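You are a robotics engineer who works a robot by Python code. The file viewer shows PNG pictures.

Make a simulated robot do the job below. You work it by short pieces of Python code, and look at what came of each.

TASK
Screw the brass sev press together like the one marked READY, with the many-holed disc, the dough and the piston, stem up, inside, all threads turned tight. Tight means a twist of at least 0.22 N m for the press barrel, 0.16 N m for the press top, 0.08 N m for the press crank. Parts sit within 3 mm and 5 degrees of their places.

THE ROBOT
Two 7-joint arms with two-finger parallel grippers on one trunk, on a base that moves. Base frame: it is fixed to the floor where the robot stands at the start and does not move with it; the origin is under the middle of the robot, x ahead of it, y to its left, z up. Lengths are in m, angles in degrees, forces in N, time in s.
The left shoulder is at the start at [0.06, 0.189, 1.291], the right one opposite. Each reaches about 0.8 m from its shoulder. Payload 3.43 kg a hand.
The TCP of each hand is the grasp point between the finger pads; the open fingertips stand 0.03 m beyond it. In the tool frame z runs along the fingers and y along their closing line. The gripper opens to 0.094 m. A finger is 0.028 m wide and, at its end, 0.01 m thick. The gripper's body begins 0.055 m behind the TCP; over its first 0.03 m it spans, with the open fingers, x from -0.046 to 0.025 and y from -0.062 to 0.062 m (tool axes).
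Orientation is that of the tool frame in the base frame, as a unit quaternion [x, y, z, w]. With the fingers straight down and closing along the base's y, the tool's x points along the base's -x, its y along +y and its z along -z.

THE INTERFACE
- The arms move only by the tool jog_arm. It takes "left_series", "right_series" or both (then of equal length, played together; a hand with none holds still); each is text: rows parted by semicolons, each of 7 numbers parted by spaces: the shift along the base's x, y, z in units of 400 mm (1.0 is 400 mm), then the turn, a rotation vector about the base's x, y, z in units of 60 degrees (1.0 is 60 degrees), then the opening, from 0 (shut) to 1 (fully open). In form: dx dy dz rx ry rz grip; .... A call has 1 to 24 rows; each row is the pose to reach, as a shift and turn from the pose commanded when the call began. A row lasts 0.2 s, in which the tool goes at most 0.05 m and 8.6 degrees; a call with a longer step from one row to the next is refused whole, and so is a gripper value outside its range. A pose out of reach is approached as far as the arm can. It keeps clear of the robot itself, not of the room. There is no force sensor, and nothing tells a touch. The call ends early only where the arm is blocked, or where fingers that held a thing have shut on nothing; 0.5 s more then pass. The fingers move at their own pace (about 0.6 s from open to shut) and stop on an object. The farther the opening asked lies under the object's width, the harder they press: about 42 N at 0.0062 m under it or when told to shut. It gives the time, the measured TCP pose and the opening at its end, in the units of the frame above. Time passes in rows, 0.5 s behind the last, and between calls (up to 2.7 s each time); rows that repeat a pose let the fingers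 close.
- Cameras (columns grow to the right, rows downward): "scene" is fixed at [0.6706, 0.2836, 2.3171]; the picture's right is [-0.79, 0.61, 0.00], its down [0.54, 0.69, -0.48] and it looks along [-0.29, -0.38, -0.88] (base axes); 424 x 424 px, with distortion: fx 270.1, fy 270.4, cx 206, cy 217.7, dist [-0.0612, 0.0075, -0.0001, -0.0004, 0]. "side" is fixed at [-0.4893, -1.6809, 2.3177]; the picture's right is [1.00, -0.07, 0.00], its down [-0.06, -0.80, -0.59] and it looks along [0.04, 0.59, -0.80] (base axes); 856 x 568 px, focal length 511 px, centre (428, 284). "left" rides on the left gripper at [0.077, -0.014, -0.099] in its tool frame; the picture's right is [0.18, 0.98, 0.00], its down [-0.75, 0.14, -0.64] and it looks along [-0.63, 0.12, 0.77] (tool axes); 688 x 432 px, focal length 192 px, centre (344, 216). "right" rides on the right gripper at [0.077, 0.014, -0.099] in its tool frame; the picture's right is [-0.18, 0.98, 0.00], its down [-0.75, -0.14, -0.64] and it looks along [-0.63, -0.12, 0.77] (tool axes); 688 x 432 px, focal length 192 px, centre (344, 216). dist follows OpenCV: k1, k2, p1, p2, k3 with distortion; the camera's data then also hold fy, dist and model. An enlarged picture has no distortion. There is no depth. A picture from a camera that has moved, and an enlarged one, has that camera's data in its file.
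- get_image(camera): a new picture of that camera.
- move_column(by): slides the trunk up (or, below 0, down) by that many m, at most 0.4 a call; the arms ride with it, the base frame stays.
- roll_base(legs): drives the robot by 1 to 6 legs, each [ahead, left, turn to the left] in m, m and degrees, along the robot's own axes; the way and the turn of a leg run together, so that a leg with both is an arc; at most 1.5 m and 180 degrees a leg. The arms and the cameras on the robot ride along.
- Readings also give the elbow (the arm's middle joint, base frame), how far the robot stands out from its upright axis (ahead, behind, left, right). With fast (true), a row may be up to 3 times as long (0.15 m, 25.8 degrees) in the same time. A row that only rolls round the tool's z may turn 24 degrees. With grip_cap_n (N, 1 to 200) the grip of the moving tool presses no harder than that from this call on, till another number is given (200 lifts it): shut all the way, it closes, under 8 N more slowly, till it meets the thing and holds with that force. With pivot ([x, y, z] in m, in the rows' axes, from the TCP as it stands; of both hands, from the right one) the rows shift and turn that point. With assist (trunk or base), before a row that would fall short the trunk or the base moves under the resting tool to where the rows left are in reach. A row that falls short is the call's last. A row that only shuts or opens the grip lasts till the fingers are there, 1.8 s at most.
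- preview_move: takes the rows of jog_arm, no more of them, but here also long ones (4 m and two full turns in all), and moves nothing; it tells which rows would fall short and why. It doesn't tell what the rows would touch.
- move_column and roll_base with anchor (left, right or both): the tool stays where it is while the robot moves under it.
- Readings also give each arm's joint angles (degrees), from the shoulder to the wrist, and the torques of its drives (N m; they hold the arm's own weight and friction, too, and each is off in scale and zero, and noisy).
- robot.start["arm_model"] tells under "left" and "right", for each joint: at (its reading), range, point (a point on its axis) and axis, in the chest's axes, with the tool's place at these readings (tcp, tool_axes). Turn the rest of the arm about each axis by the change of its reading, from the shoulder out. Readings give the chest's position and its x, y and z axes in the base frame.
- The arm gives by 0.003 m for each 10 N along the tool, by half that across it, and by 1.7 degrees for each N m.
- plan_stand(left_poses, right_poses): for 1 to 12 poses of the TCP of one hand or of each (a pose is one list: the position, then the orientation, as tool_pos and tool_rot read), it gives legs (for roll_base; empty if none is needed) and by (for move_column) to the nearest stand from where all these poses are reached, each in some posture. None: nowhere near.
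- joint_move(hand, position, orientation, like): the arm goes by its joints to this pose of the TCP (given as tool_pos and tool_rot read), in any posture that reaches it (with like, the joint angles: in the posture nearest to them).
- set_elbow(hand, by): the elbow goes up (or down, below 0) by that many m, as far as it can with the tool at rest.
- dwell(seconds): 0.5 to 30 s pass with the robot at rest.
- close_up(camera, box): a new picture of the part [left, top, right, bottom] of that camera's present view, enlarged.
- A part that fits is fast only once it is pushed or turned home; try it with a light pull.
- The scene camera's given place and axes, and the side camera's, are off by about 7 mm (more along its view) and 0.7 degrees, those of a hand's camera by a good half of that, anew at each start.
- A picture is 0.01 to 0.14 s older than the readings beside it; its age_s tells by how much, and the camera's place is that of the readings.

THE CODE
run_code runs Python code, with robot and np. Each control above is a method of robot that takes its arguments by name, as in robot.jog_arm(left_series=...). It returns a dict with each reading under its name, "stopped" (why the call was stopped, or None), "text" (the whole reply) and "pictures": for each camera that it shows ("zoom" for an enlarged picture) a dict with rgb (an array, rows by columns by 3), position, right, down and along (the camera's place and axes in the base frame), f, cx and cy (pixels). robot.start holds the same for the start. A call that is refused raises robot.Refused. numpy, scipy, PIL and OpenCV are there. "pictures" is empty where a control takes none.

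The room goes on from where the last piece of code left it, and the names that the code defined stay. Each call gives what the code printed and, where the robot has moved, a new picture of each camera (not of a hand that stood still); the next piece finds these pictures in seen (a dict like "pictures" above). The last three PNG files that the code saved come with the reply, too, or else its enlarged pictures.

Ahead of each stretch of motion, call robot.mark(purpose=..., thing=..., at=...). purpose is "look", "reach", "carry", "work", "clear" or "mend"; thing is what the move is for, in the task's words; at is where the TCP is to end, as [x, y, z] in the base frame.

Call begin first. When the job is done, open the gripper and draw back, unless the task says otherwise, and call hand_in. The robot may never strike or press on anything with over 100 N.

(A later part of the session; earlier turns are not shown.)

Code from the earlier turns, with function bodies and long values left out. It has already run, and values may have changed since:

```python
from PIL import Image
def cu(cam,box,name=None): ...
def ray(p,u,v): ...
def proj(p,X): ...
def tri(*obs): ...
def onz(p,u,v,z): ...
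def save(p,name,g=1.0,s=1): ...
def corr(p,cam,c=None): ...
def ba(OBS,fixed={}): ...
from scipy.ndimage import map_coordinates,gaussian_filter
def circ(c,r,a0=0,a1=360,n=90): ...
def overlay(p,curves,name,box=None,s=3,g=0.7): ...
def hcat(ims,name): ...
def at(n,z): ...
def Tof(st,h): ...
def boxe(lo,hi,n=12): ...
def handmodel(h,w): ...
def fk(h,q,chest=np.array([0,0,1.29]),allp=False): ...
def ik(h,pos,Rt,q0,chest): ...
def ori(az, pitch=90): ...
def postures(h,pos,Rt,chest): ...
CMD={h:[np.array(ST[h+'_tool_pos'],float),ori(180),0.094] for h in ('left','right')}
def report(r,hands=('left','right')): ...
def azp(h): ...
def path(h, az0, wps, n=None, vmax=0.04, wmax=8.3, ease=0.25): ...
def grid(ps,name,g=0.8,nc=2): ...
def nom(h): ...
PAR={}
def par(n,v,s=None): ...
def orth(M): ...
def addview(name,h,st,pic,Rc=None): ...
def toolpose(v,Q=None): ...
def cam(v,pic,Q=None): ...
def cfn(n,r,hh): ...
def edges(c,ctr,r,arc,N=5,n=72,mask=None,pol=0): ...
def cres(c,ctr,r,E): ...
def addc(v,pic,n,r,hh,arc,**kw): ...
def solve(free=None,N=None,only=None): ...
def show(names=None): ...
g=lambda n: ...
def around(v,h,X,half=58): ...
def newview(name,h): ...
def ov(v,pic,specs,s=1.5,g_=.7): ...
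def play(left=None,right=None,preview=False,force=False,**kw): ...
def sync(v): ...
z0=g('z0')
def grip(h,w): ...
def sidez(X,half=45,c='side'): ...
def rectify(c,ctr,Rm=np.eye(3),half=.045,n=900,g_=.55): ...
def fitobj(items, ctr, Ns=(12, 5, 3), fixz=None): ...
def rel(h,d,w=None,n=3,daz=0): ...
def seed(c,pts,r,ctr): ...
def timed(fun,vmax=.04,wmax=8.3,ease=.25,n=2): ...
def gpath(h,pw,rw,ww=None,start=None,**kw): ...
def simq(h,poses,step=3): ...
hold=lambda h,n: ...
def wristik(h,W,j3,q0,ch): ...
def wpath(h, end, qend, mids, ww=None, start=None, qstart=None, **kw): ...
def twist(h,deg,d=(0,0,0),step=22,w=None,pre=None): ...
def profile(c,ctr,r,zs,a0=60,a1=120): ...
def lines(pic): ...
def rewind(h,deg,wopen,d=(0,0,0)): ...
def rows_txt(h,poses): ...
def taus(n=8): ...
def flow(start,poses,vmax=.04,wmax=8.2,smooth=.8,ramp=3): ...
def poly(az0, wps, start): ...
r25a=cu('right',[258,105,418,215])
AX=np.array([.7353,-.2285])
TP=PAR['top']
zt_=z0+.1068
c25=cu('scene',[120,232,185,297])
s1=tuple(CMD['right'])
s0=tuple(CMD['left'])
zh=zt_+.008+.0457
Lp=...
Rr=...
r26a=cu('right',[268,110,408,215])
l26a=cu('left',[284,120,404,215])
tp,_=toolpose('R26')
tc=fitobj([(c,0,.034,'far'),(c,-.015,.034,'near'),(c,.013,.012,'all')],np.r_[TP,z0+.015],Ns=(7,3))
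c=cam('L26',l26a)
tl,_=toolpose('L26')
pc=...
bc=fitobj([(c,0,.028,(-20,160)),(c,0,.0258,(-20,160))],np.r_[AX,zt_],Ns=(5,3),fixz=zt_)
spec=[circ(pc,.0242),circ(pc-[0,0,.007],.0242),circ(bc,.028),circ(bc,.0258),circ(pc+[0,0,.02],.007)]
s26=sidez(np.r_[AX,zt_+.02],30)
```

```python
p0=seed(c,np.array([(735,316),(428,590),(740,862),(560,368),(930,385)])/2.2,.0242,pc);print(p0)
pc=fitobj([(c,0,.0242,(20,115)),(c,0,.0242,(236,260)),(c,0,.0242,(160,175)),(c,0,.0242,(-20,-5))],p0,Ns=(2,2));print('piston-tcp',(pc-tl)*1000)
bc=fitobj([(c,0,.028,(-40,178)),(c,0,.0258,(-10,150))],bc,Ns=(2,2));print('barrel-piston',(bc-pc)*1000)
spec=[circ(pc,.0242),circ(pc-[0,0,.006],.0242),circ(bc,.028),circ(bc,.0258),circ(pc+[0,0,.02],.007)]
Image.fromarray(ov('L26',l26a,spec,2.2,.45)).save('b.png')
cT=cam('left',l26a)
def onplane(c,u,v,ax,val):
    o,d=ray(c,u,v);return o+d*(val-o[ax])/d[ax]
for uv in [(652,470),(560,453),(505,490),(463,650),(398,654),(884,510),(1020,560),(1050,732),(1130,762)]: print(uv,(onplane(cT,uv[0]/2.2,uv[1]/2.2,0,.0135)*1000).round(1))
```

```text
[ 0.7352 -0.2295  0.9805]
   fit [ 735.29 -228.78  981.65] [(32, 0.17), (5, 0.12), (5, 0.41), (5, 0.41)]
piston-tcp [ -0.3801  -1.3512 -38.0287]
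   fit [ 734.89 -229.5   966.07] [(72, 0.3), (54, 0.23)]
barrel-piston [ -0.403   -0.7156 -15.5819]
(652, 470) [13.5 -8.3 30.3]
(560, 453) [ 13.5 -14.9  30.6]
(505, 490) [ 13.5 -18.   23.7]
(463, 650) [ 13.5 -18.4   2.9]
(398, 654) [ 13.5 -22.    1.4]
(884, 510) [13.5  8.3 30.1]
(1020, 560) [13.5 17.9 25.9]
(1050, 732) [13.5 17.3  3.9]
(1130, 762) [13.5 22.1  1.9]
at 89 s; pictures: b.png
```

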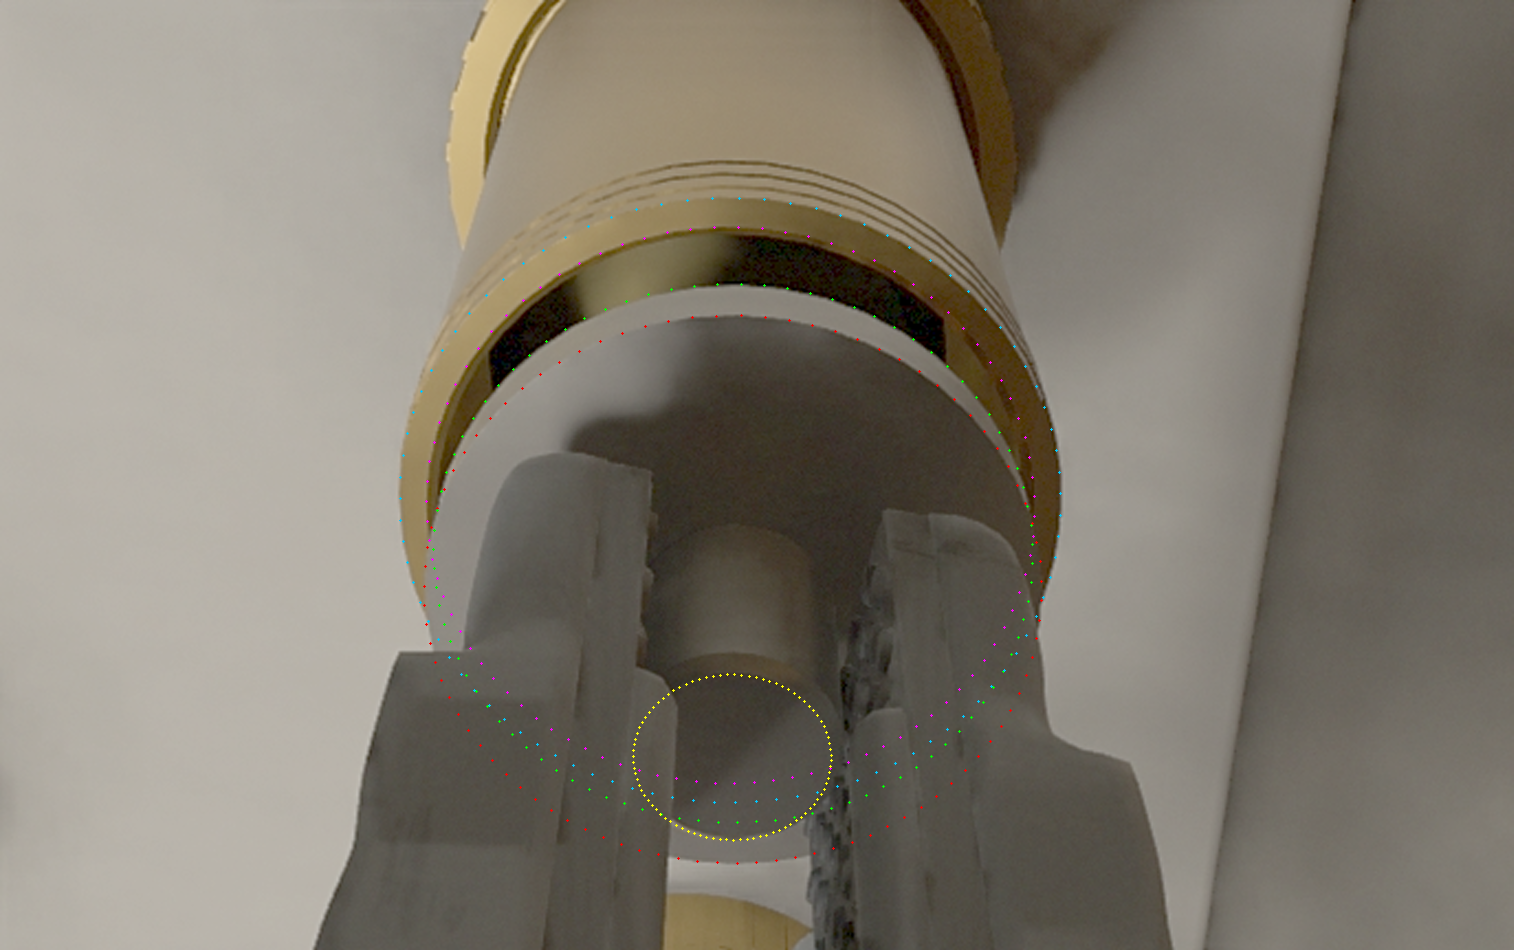

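```python
s0=tuple(CMD['left']);s1=tuple(CMD['right'])
Lp=flow(s0,poly((68,90),[(s0[0]+[-.0004,-.0006,-.005],68,90,0),(s0[0]+[-.0004,-.0006,-.0375],68,90,0)],s0),vmax=.007,smooth=.3)
Rr=flow(s1,poly((312,90),[(s1[0]+[-.0012,-.0003,-.027],312,90,.080)],s1),vmax=.005)
play(left=Lp,right=Rr)
f27=newview('R27','right');g27=newview('L27','left')
r27a=cu('right',[263,125,418,235]);l27a=cu('left',[274,130,414,230])
c=cam('R27',r27a);tp,_=toolpose('R27')
tc=fitobj([(c,0,.034,(75,190)),(c,-.015,.034,(260,360)),(c,.013,.012,'all')],tc,Ns=(7,3));print('top-tcp',(tc-tp)*1000)
c=cam('L27',l27a);tl,_=toolpose('L27')
bc=fitobj([(c,0,.028,(-20,160)),(c,0,.0258,(-10,150))],bc,Ns=(5,3));print('barrel-tcp',(bc-tl)*1000)
Image.fromarray(ov('R27',r27a,[circ(tc,.034),circ(tc+[0,0,.013],.012)],1.3,.6)).save('a.png')
Image.fromarray(ov('L27',l27a,[circ(bc,.028),circ(bc,.0258),circ(bc-[0,0,.003],.007)],2,.45)).save('b.png')
```

```text
9 rows; every row is in reach
t 91.5 stopped: None
  left pos [ 0.7357 -0.2297  0.9837] err mm [ 0.8 -1.6 -0.7] rot err [-0.   0.   0.1] w 0.0154 
     q [-50.0, 63.0, 12.9, 64.0, -0.1, 40.1, -62.0] tau [-0.68, -17.18, -9.86, -5.05, 0.27, -0.21, -0.03]
  right pos [ 0.6961 -0.3787  0.8946] err mm [ 1.7  1.  -0.3] rot err [-0.2 -0.1 -0. ] w 0.0815 
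     q [29.1, 54.4, 29.3, 96.1, 3.7, 0.1, -164.7] tau [0.08, -13.52, -6.63, -0.81, -0.01, -0.02, 0.04]
R27 pose-cmd mm [2.25 0.87 0.23]
L27 pose-cmd mm [ 0.59 -0.8  -0.63]
   fit [ 695.79 -379.05  875.32] [(39, 0.24), (34, 0.25), (120, 0.13)]
top-tcp [ -0.8576  -0.1949 -19.7735]
   fit [ 734.91 -229.85  967.52] [(60, 0.2), (54, 0.17)]
barrel-tcp [ -0.5783  -0.9523 -16.2152]
at 91 s; pictures: scene, right, left, side, a.png, b.png
```

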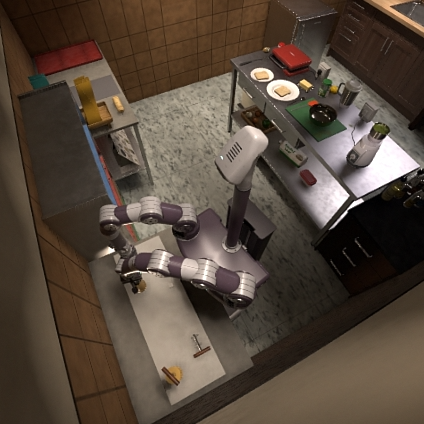

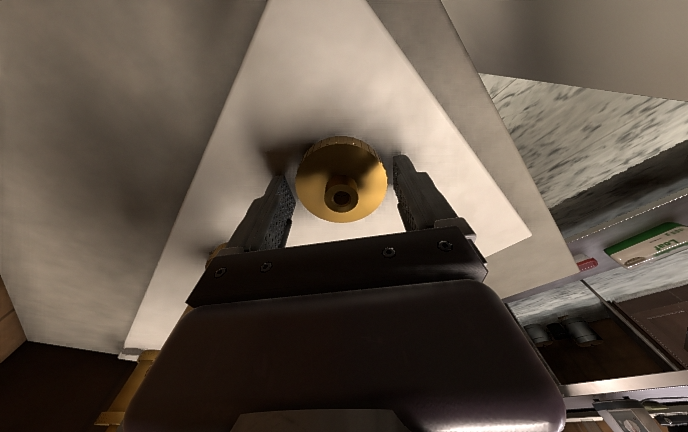

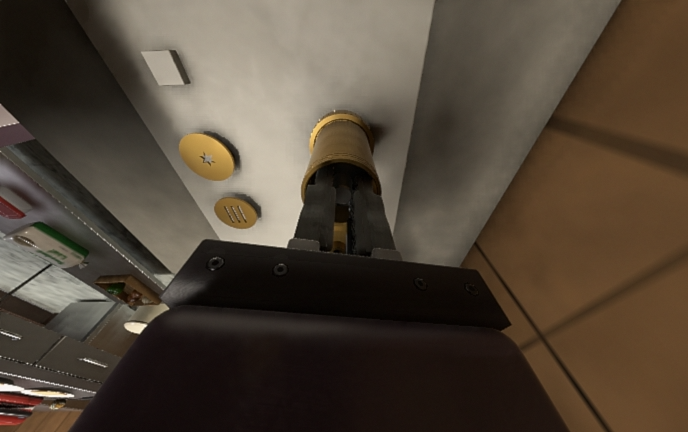

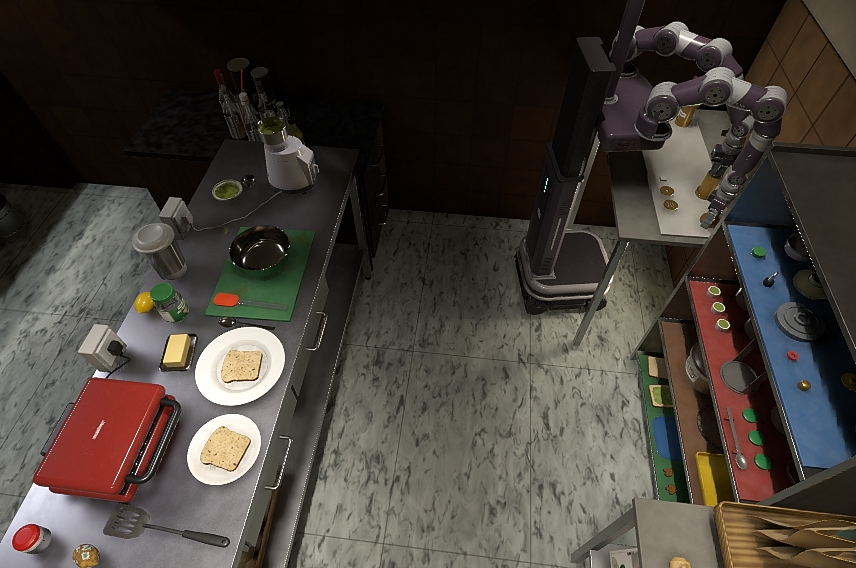

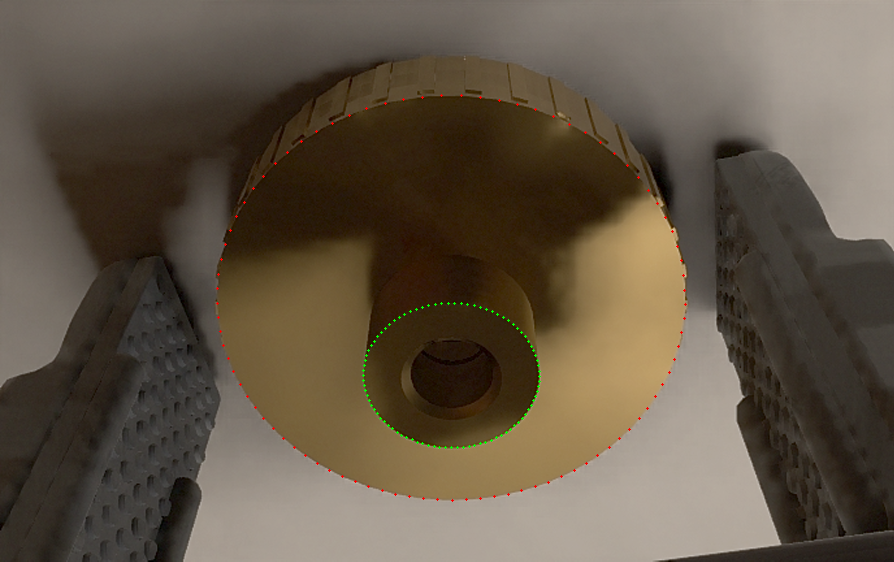

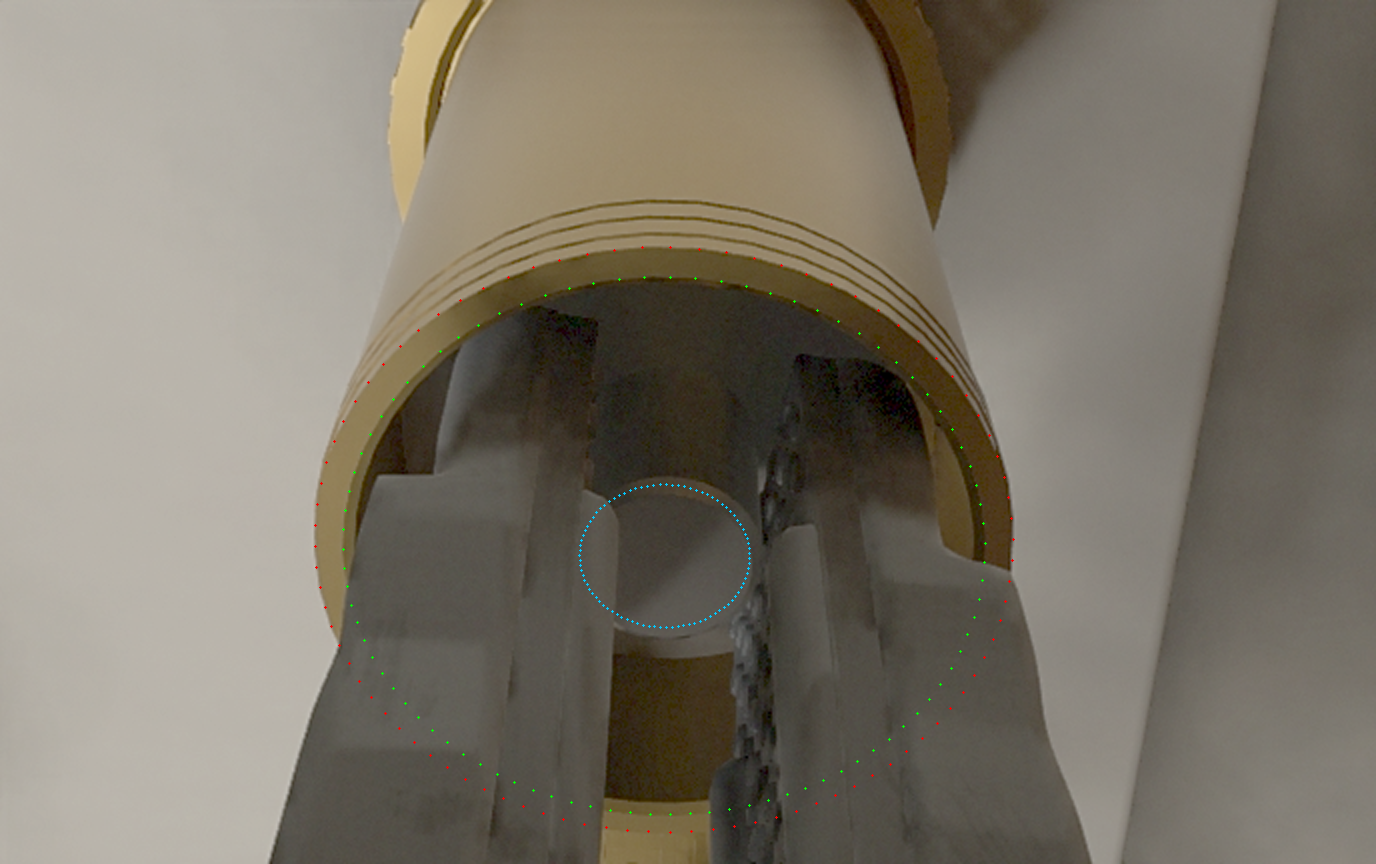

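```python
pL,RL,_=CMD['left'];pR,RR,_=CMD['right']
robot.mark(purpose='clear',thing='piston',at=list(pL+[0,0,.036]))
s0=(pL,RL,.019);s1=(pR,RR,0.0)
Lp=[s0]+flow(s0,poly((68,90),[(pL+[0,0,.036],68,90,.019)],s0),vmax=.014,ramp=2)
Rr=[s1]+flow(s1,poly((312,90),[(pR+[0,0,.036],312,90,0)],s1),vmax=.014,ramp=2)
play(left=Lp,right=Rr,grip_cap_n=12)
g28=newview('L28','left');l28a=cu('left',[274,115,414,215]);c=cam('L28',l28a)
bc=fitobj([(c,0,.028,(-20,160)),(c,0,.0258,(-10,150))],bc,Ns=(6,3))
Image.fromarray(ov('L28',l28a,[circ(bc,.028),circ(bc-[0,0,.023],.0242),circ(bc-[0,0,.003],.007)],2,.45)).save('b.png')
def clearance(h,poses,obst):
    out=[]
    for p,Rm,w in poses:
        X=np.vstack(handmodel(h,w))@Rm.T+p;ds=[]
        for xy,rad,za_,zb2 in obst:
            dr=np.linalg.norm(X[:,:2]-xy,axis=1)-rad;dz=np.maximum(X[:,2]-zb2,za_-X[:,2])
            ds.append(np.where((dr>0)&(dz>0),np.hypot(dr,dz),np.maximum(dr,dz)).min())
        out.append(int(1000*min(min(ds),X[:,2].min()-z0)))
    return out
HB=np.array([.7352,-.2297+.018,z0+.05]);OB=ori(-90,15);WB=HB-OB[:,2]*.205
s0=tuple(CMD['left'])
part=wpath('left',(HB+[0,.05,.012],OB),[-22,68,45,60,-70,-72,-168],[(.3,[.66,-.115,1.225],28,0,2,-100),(.5,[.635,-.04,1.18],38,-3,-32,-135),(.8,[.69,.025,1.06],44,-42,-62,-160)],[(.6,.08),(1,.082)],vmax=.02,wmax=4)
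part+=poly((-90,15),[(HB,-90,15,.074)],part[-1])
Lp=flow(s0,part,smooth=.6)
simq('left',Lp,2);print(clearance('left',Lp,[(AX,.028,z0,zt_),(AX,.035,z0,z0+.018)]))
s1=tuple(CMD['right']);zh=zt_+.007+.0348
Rr=flow(s1,poly((312,90),[([TP[0],TP[1]+.01,zh+.005],316,90,0),([AX[0]-.0012,AX[1],zh+.016],344,90,0),([AX[0]-.0012,AX[1],zh],345,90,0)],s1),vmax=.025,smooth=.7)
Rr=hold('right',len(Lp)-len(Rr))+Rr
play(left=Lp,right=Rr,preview=True);
```

```text
6 rows; every row is in reach
t 94.2 stopped: None
  left pos [ 0.7356 -0.2301  1.018 ] err mm [ 0.7 -2.  -2.4] rot err [0.1 0.1 0.1] w 0.0189 
     q [-50.0, 58.3, 12.1, 66.9, 0.0, 42.7, -62.0] tau [-0.61, -16.54, -8.76, -3.46, -0.04, 0.09, 0.04]
  right pos [ 0.6938 -0.3778  0.9307] err mm [-0.6  1.9 -0.2] rot err [-0.1 -0.2 -0. ] w 0.0677 
     q [29.2, 46.0, 31.7, 99.6, 0.5, 2.5, -161.6] tau [0.01, -12.94, -7.46, -1.41, -0.03, 0.03, 0.05]
L28 pose-cmd mm [ 1.68 -2.   -2.32]
   fit [ 735.66 -230.18  966.78] [(60, 0.38), (54, 2.34)]
0 [ 0.731 -0.223  1.02 ] cam [ 0.766 -0.14   1.13 ] wrist [ 0.73  -0.222  1.225] [-50.  56.  13.  70.   0.  40. -64.] 0.0
2 [ 0.71  -0.193  1.021] cam [ 0.756 -0.114  1.129] wrist [ 0.701 -0.183  1.225] [-49.  47.  19.  82.  -0.  28. -75.] 0.0
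4 [ 0.701 -0.168  1.025] cam [ 0.753 -0.093  1.133] wrist [ 0.673 -0.138  1.226] [-48.  38.  26.  93.  -0.  12. -91.] 0.0
6 [ 0.705 -0.151  1.03 ] cam [ 0.756 -0.081  1.142] wrist [ 0.655 -0.1    1.222] [ -46.   32.   31.  100.   -0.   -3. -106.] 0.0
8 [ 0.711 -0.136  1.025] cam [ 0.758 -0.074  1.144] wrist [ 0.642 -0.068  1.206] [ -44.   31.   36.  103.   -1.  -18. -121.] 0.0
10 [ 0.724 -0.119  1.011] cam [ 0.758 -0.066  1.138] wrist [ 0.637 -0.036  1.176] [ -40.   32.   41.  104.   -4.  -33. -136.] 0.0
12 [ 0.744 -0.114  0.991] cam [ 0.766 -0.063  1.122] wrist [ 0.649 -0.006  1.137] [ -34.   38.   45.   98.  -15.  -45. -146.] 0.0
14 [ 0.756 -0.125  0.974] cam [ 0.771 -0.069  1.104] wrist [0.669 0.014 1.098] [ -29.   45.   46.   91.  -29.  -55. -153.] 0.0
16 [ 0.759 -0.139  0.961] cam [ 0.767 -0.076  1.088] wrist [0.689 0.025 1.061] [ -25.   54.   45.   82.  -42.  -62. -160.] 0.0
18 [ 0.753 -0.152  0.948] cam [ 0.756 -0.08   1.07 ] wrist [0.708 0.032 1.025] [ -22.   62.   43.   74.  -54.  -68. -166.] 0.0
20 [ 0.741 -0.161  0.931] cam [ 0.742 -0.081  1.048] wrist [0.727 0.035 0.989] [ -21.   71.   40.   64.  -66.  -72. -172.] 0.0
22 [ 0.735 -0.203  0.913] cam [ 0.735 -0.12   1.028] wrist [ 0.735 -0.005  0.966] [ -26.   79.   38.   54.  -66.  -71. -171.] 0.0
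23 [ 0.735 -0.212  0.91 ] cam [ 0.735 -0.129  1.026] wrist [ 0.735 -0.014  0.963] [ -27.   80.   37.   53.  -66.  -70. -170.] 0.0
[23, 23, 24, 28, 34, 41, 46, 48, 48, 45, 42, 37, 32, 27, 21, 14, 8, 3, 5, 9, 16, 13, 9, 8]
24 rows; every row is in reach
at 94 s; pictures: scene, right, left, side, b.png
```

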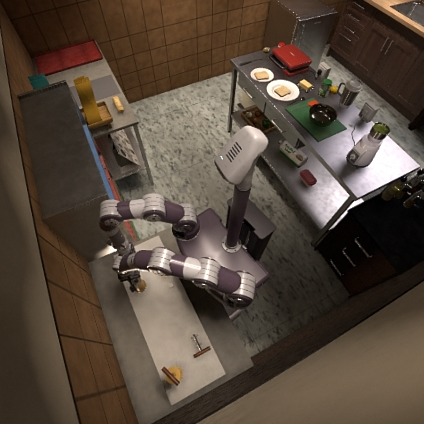

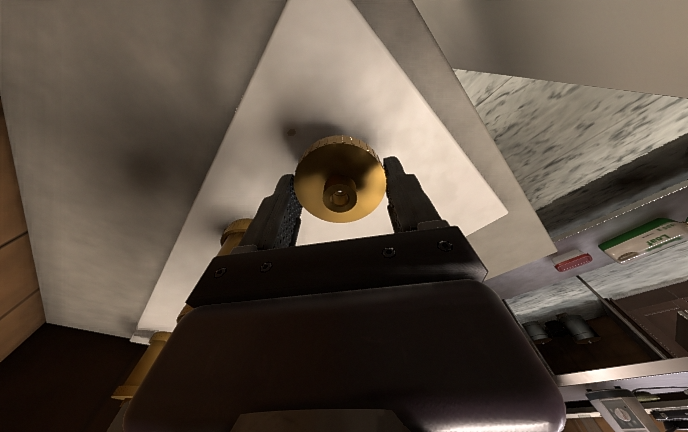

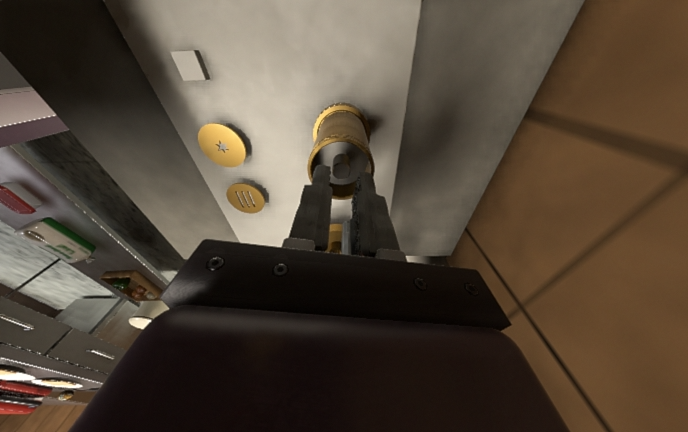

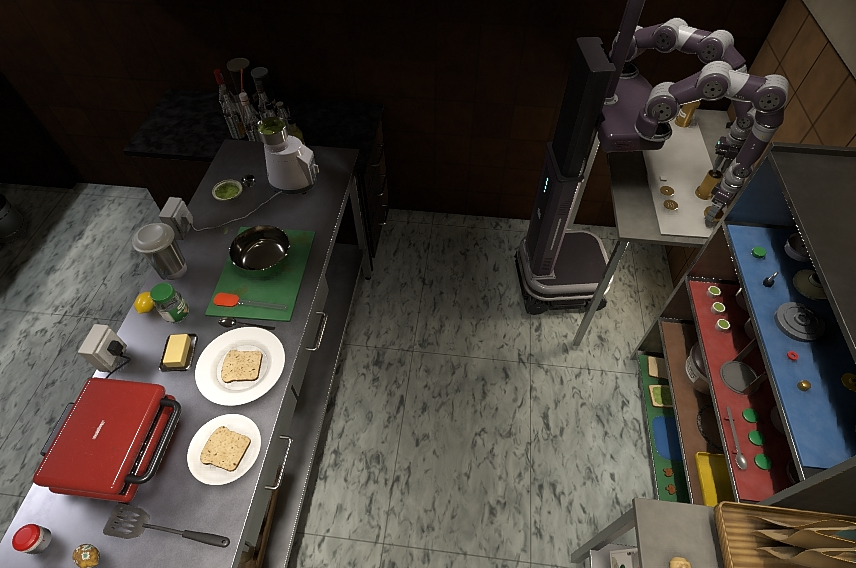

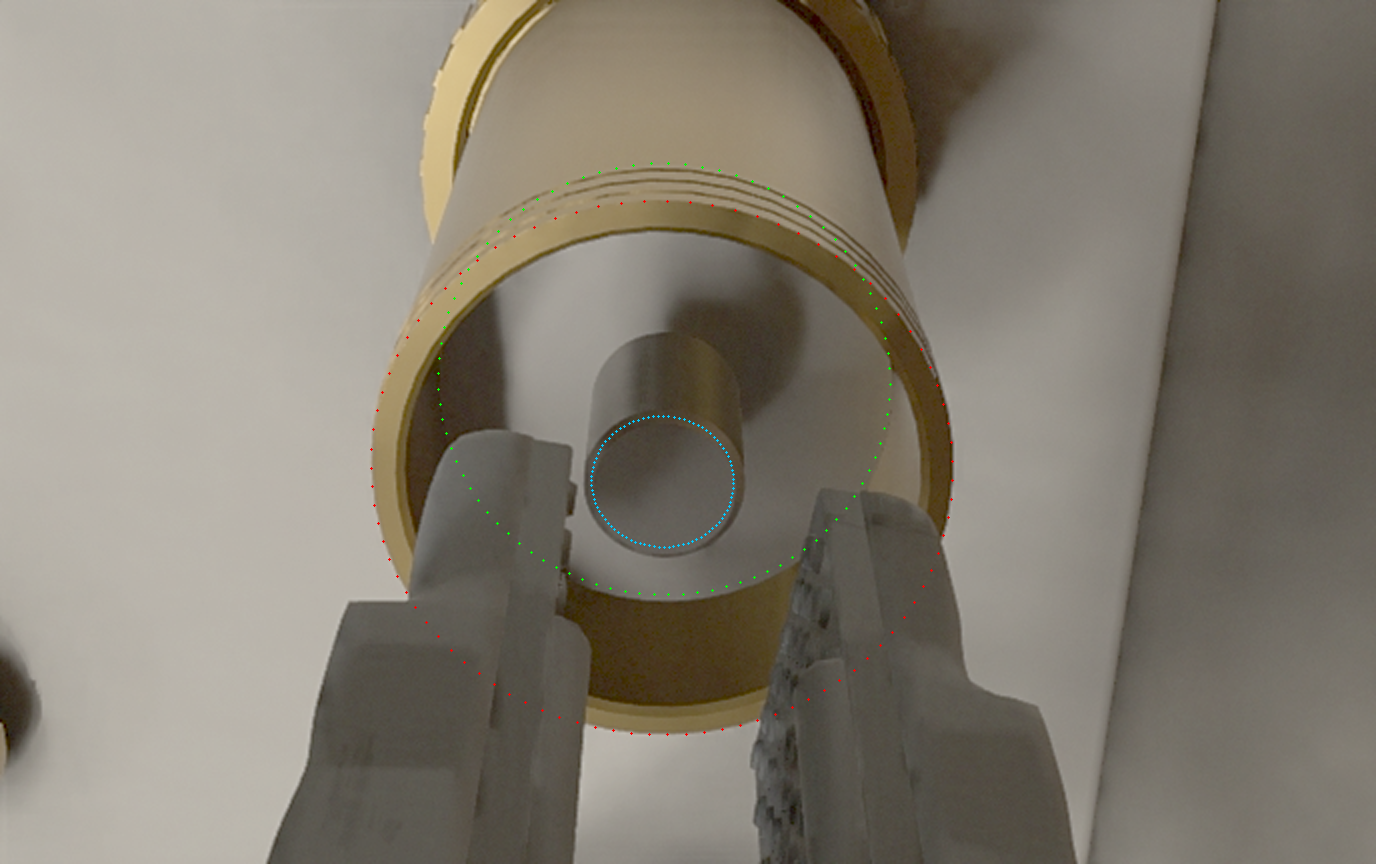

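```python
part=wpath('left',(HB+[0,.06,.012],OB),[-22,68,45,60,-70,-72,-168],[(.3,[.658,-.105,1.225],28,0,2,-100),(.5,[.632,-.022,1.18],38,-3,-32,-135),(.8,[.685,.047,1.06],44,-44,-62,-160)],[(.6,.082),(1,.086)],vmax=.02,wmax=4)
part+=poly((-90,15),[(HB,-90,15,.076)],part[-1])
Lp=flow(s0,part,smooth=.6,vmax=.036)
cl=clearance('left',Lp,[(AX,.028,z0,zt_),(AX,.035,z0,z0+.018)]);print(cl);assert min(cl)>=8
Rr=flow(s1,poly((312,90),[([TP[0],TP[1]+.01,zh+.005],316,90,0),([AX[0]-.0012,AX[1],zh+.016],344,90,0),([AX[0]-.0012,AX[1],zh],345,90,0)],s1),vmax=.025,smooth=.7)
Rr=hold('right',len(Lp)-len(Rr))+Rr
robot.mark(purpose='carry',thing='press top',at=[AX[0],AX[1],zh-.012])
play(left=Lp,right=Rr)
f29=newview('R29','right');g29=newview('L29','left')
l29b=cu('left',[265,150,425,250]);c=cam('L29',l29b)
spec=[circ([.7352,-.2297,z0+.018],.034),circ([.7352,-.2297,z0+.018],.030)]
Image.fromarray(ov('L29',l29b,spec,1.5,.5)).save('a.png')
```

```text
[23, 23, 24, 28, 34, 42, 49, 52, 54, 56, 59, 60, 59, 55, 48, 39, 31, 24, 22, 21, 24, 27, 13, 10, 9]
25 rows; every row is in reach
t 100.4 stopped: None
  left pos [ 0.7358 -0.2127  0.9099] err mm [ 0.6 -1.  -0.5] rot err [ 0.1  0.5 -0.1] w 0.0766 
     q [-27.9, 77.9, 42.5, 46.7, -66.0, -69.3, -167.3] tau [-0.09, -14.79, -5.48, -1.96, 0.32, -1.0, -0.07]
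  right pos [ 0.7353 -0.2279  1.0096] err mm [1.2 0.6 0.6] rot err [ 0.1 -0.   0.2] w 0.0677 
     q [1.6, 32.4, 29.1, 108.0, 0.8, 10.4, -167.3] tau [0.73, -12.68, -7.64, -1.67, 0.02, -0.08, 0.02]
R29 pose-cmd mm [1.78 0.99 0.33]
L29 pose-cmd mm [ 1.48 -0.44 -1.78]
at 100 s; pictures: scene, right, left, side, a.png
```

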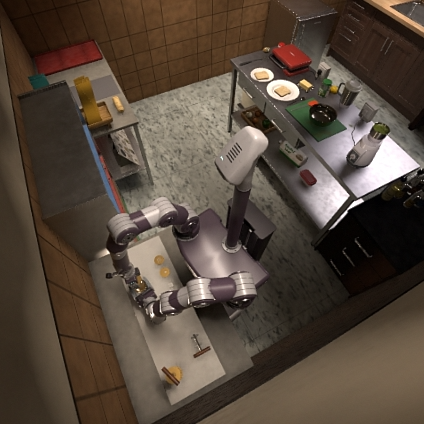

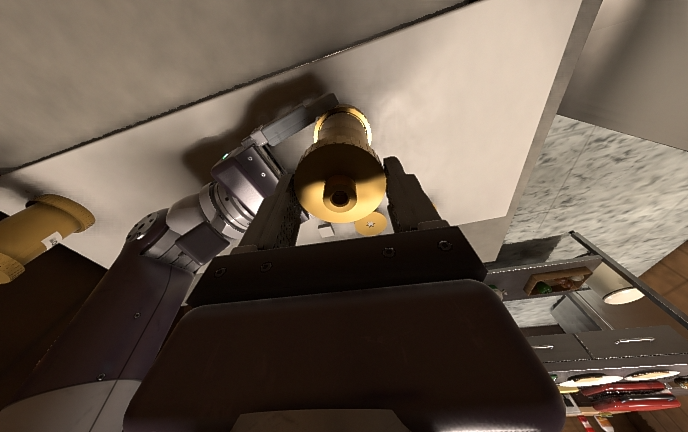

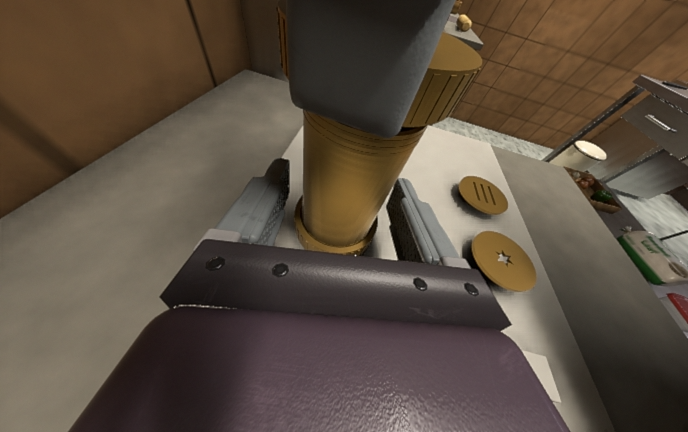

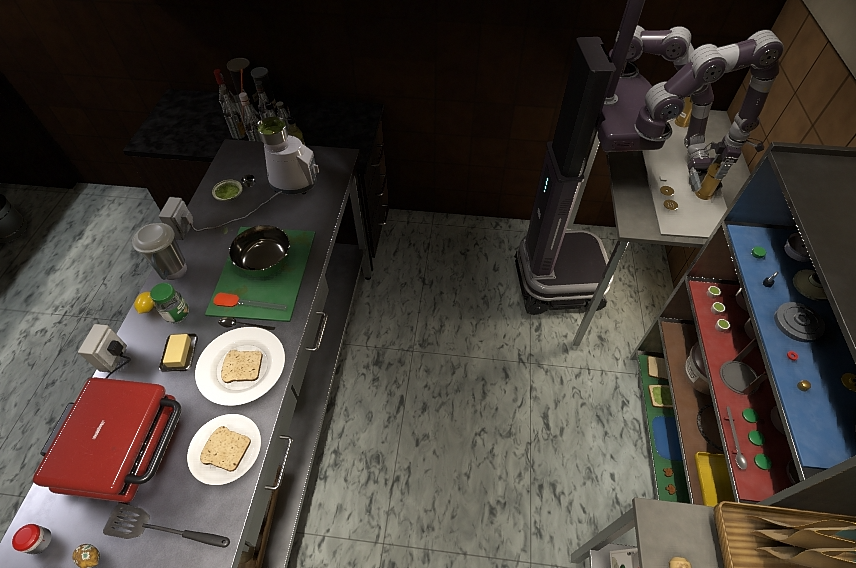

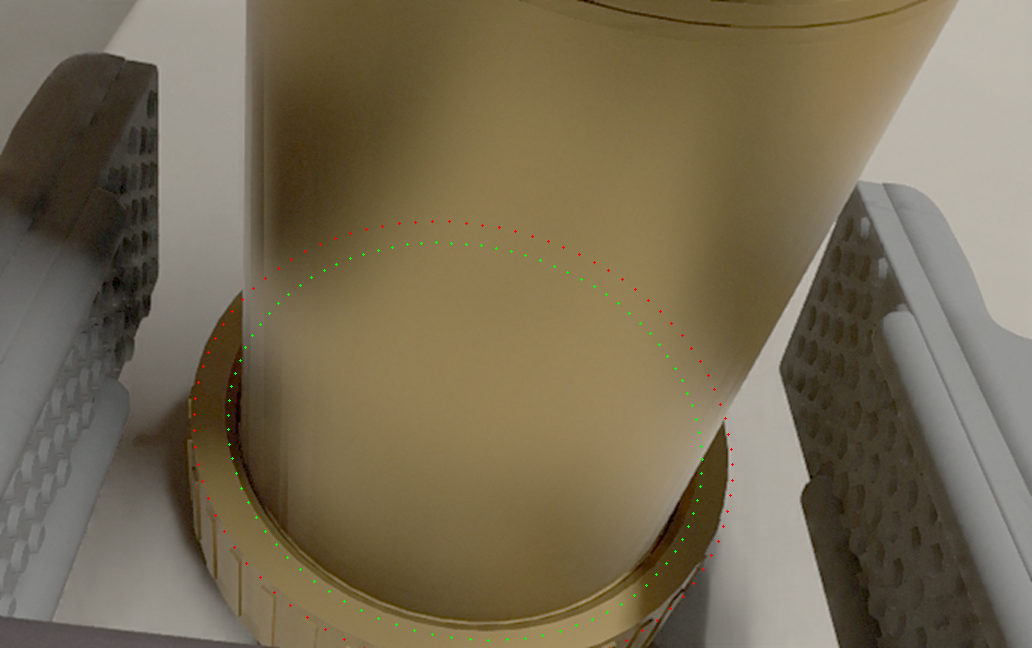

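```python
robot.mark(purpose='reach',thing='press barrel',at=list(HB))
p=CMD['left'][0]+[-.0008,0,0]
play(left=[(p,OB,.068),(p,OB,0.0)],grip_cap_n=200)
f30=newview('R30','right');g30=newview('L30','left')
r30a=cu('right',[258,95,428,230]);r30b=cu('right',[284,92,400,165]);l30a=cu('left',[260,10,500,170]);l30b=cu('left',[275,180,400,258])
c=cam('R30',r30a);cb=cam('R30',r30b);tp,_=toolpose('R30')
tc=fitobj([(c,0,.034,(110,220)),(c,-.015,.034,(290,390)),(c,.013,.012,'all')],tp+[0,0,-.0198],Ns=(5,3));print('top-tcp',(tc-tp)*1000)
rc=fitobj([(cb,0,.034,(-100,-20)),(cb,0,.034,(50,90)),(cb,0,.030,(-90,-10)),(cb,0,.030,(35,70))],np.r_[AX,z0+.018],Ns=(5,3),fixz=z0+.018);print('ring-top',(rc-tc)*1000)
def silfit(c,ctr,r,zs,N=6,sides=(-1,1)):
    # lateral offset (mm) and radius seen for a vertical cylinder
    im=gaussian_filter(np.sqrt(c['rgb'].astype(float)),(.8,.8,0));out=[]
    v=c['position'][:2]-ctr[:2];D_=np.linalg.norm(v);a0=np.arctan2(v[1],v[0])
    for sg in sides:
        a=a0+sg*np.arccos(r/D_);nr=np.array([np.cos(a),np.sin(a),0]);s=np.arange(-N,N,.05)*1e-3*.4;pr=0
        for z in zs:
            uv=proj(c,np.r_[ctr[:2],z]+np.outer(r+s,nr))-.5;pr=pr+np.stack([map_coordinates(im[:,:,j],[uv[:,1],uv[:,0]],order=1) for j in range(3)],1)
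        out.append((nr[:2].round(2),round(1000*s[np.linalg.norm(np.gradient(pr,axis=0),axis=1).argmax()],2)))
    return out
print(silfit(cb,rc,.028,np.linspace(z0+.055,z0+.07,6),4))
spec=[circ(tc,.034),circ(tc-[0,0,.015],.034),circ(rc,.034),circ(rc+[0,0,.0888],.028)]
hcat([ov('R30',r30a,spec,1.8,.5)[:,300:950],ov('R30',r30b,spec,1.6,.5)],'a.png')
Image.fromarray(ov('L30',l30a,spec,2,.5)).save('b.png')
s30=sidez(np.r_[AX,zt_],30);Image.fromarray(ov('side',s30,spec,1.2,.55)).save('c.png')
```

```text
2 rows; every row is in reach
t 101.8 stopped: None
  left pos [ 0.735  -0.212   0.9077] err mm [ 0.6 -0.3 -2.7] rot err [-0.1  0.3  0.2] w 0.0557 
     q [-28.0, 77.8, 42.7, 46.8, -65.7, -69.4, -167.8] tau [0.11, -14.48, -6.41, -2.12, 0.26, -0.8, 0.06]
R30 pose-cmd mm [1.7  0.83 0.33]
L30 pose-cmd mm [ 0.43 -0.41 -2.09]
   fit [ 736.24 -227.64  990.45] [(37, 0.25), (32, 0.48), (120, 0.23)]
top-tcp [  0.4373   0.0227 -18.8509]
   fit [ 734.27 -228.99  878.37] [(27, 0.43), (11, 1.18), (27, 0.46), (11, 1.18)]
ring-top [  -1.973    -1.3413 -112.0825]
[(array([-0.07, -1.  ]), np.float64(-0.06)), (array([0.72, 0.69]), np.float64(1.24))]
at 102 s; pictures: scene, left, side, a.png, b.png, c.png
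```

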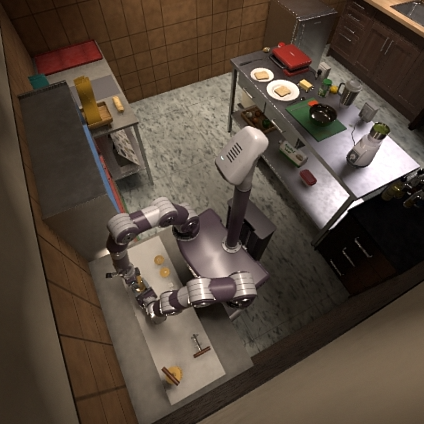

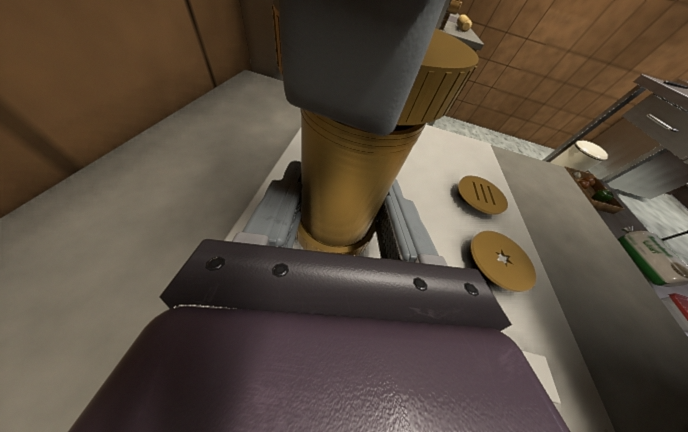

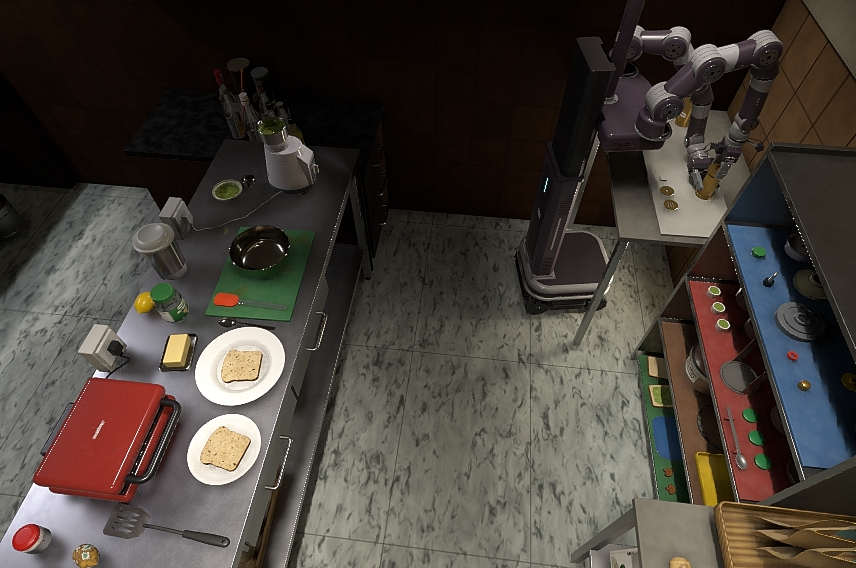

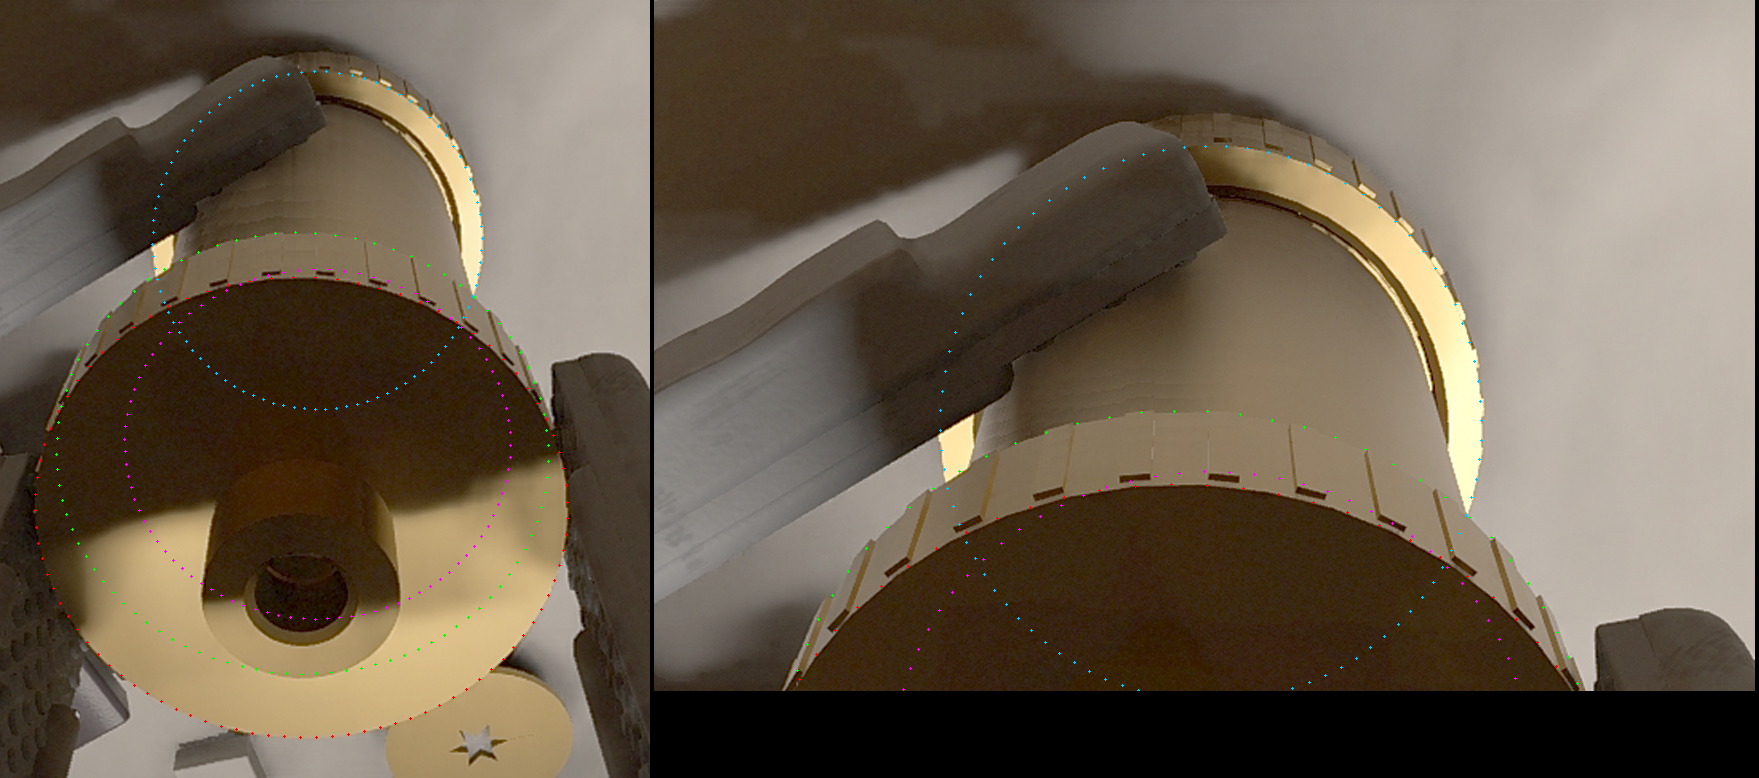

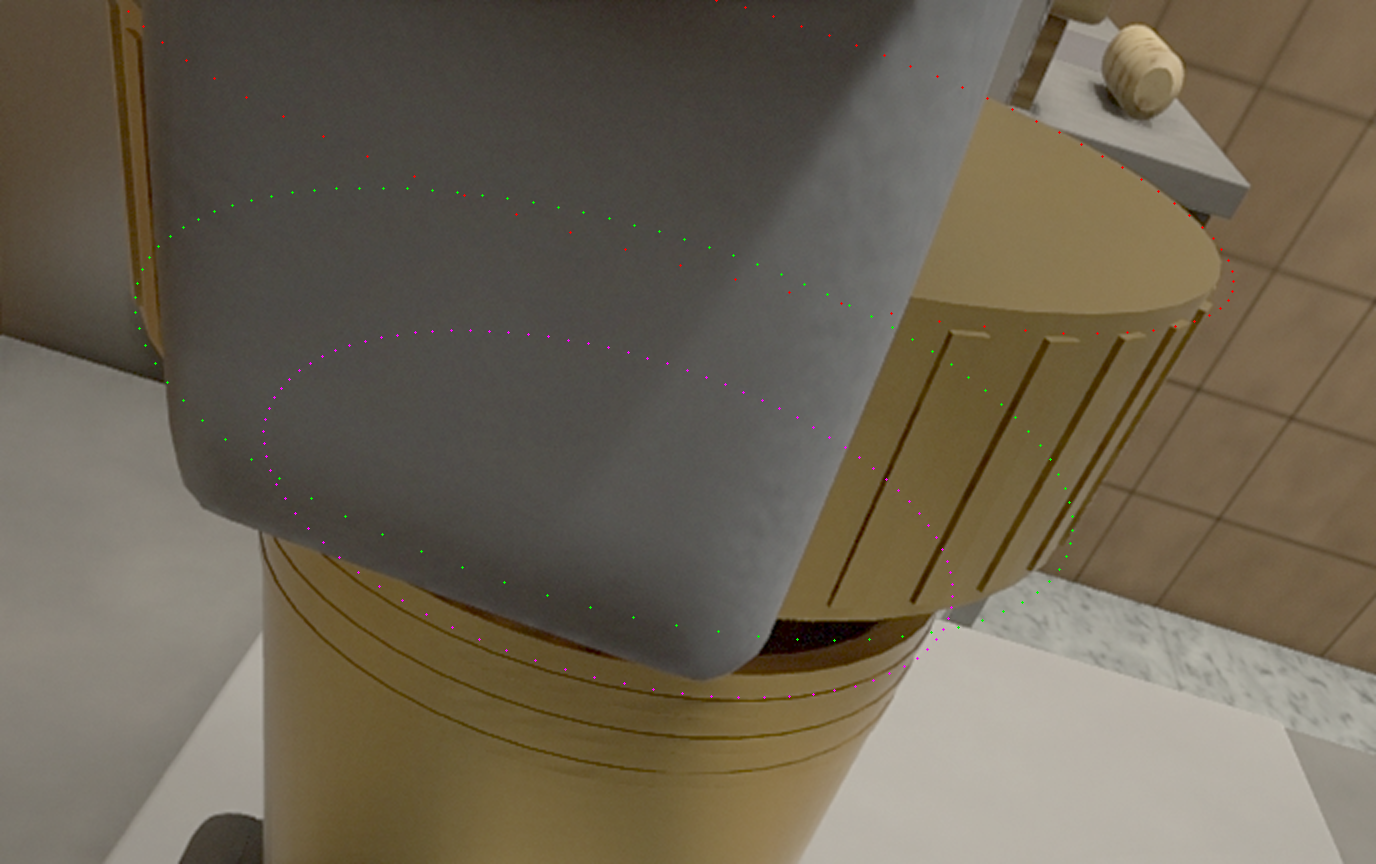

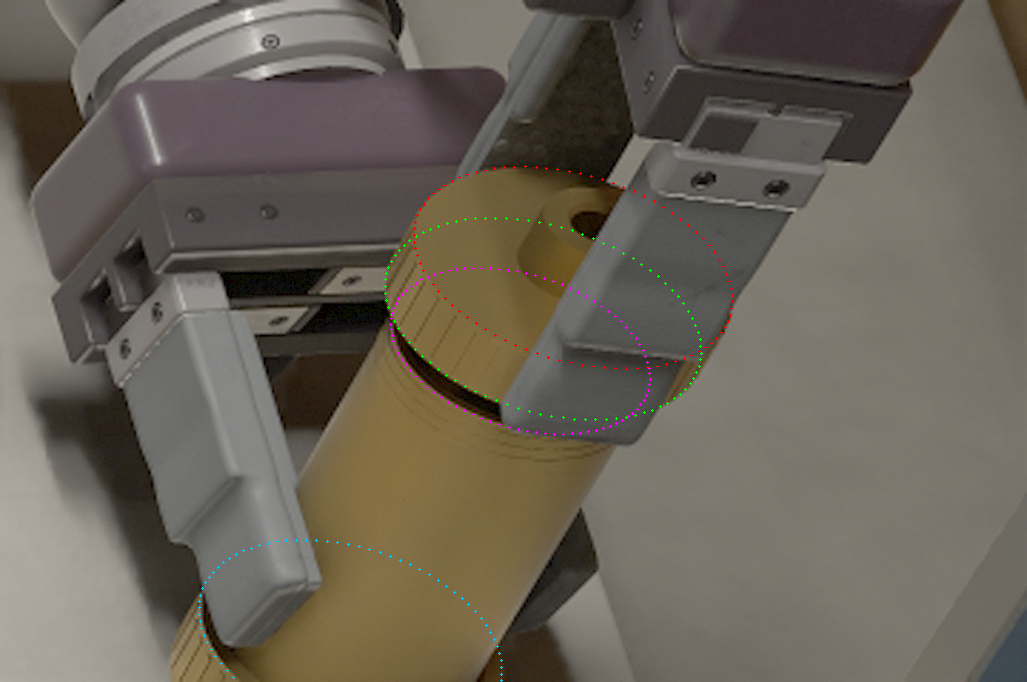

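```python
s1=tuple(CMD['right'])
robot.mark(purpose='carry',thing='press top',at=list(s1[0]+[-.001,-.001,-.0135]))
Rr=flow(s1,poly((345,90),[(s1[0]+[-.0011,-.0010,-.004],345,90,0),(s1[0]+[-.0011,-.0010,-.0135],345,90,0)],s1),vmax=.004,smooth=.3,ramp=2)
play(right=Rr)
def topmeas(name):
    global tc,rc,tp
    newview(name,'right');a=cu('right',[258,95,428,230]);c=cam(name,a);tp,tR=toolpose(name);az=azp('right')[0]
    tc=fitobj([(c,0,.034,(az+125,az+235)),(c,0,.034,(az-55,az+45)),(c,.013,.012,'all')],tp+[0,0,-.019],Ns=(7,3));print('top in tool',(tR.T@(tc-tp)*1000).round(2),'world',((tc-tp)*1000).round(2))
    l=cu('left',[260,40,480,178])
    hcat([ov(name,a,[circ(tc,.034),circ(tc+[0,0,.013],.012),circ(np.r_[tc[:2],z0+.018],.034)],1.6,.5)[:,250:880],ov('L30',l,[circ(tc,.034),circ(tc-[0,0,.015],.034)],1.6,.5)],'a.png')
    return a,l
m31=topmeas('R31')
s31=sidez(np.r_[AX,zt_],30);save(s31,'c.png',.55)
```

```text
6 rows; every row is in reach
t 103.2 stopped: None
  right pos [ 0.7341 -0.2283  0.9979] err mm [1.1 1.2 2.4] rot err [ 0.1 -0.   0.1] w 0.0677 
     q [1.7, 34.2, 29.9, 106.9, 0.7, 8.8, -167.4] tau [-1.46, -10.02, -5.87, -1.66, 0.23, -0.36, -0.01]
R31 pose-cmd mm [1.53 0.46 2.79]
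   fit [ 734.83 -228.9   978.98] [(37, 0.27), (34, 0.14), (120, 0.16)]
top in tool [ 0.25 -0.18 19.28] world [  0.3    0.14 -19.28]
at 103 s; pictures: scene, right, side, a.png, c.png
```

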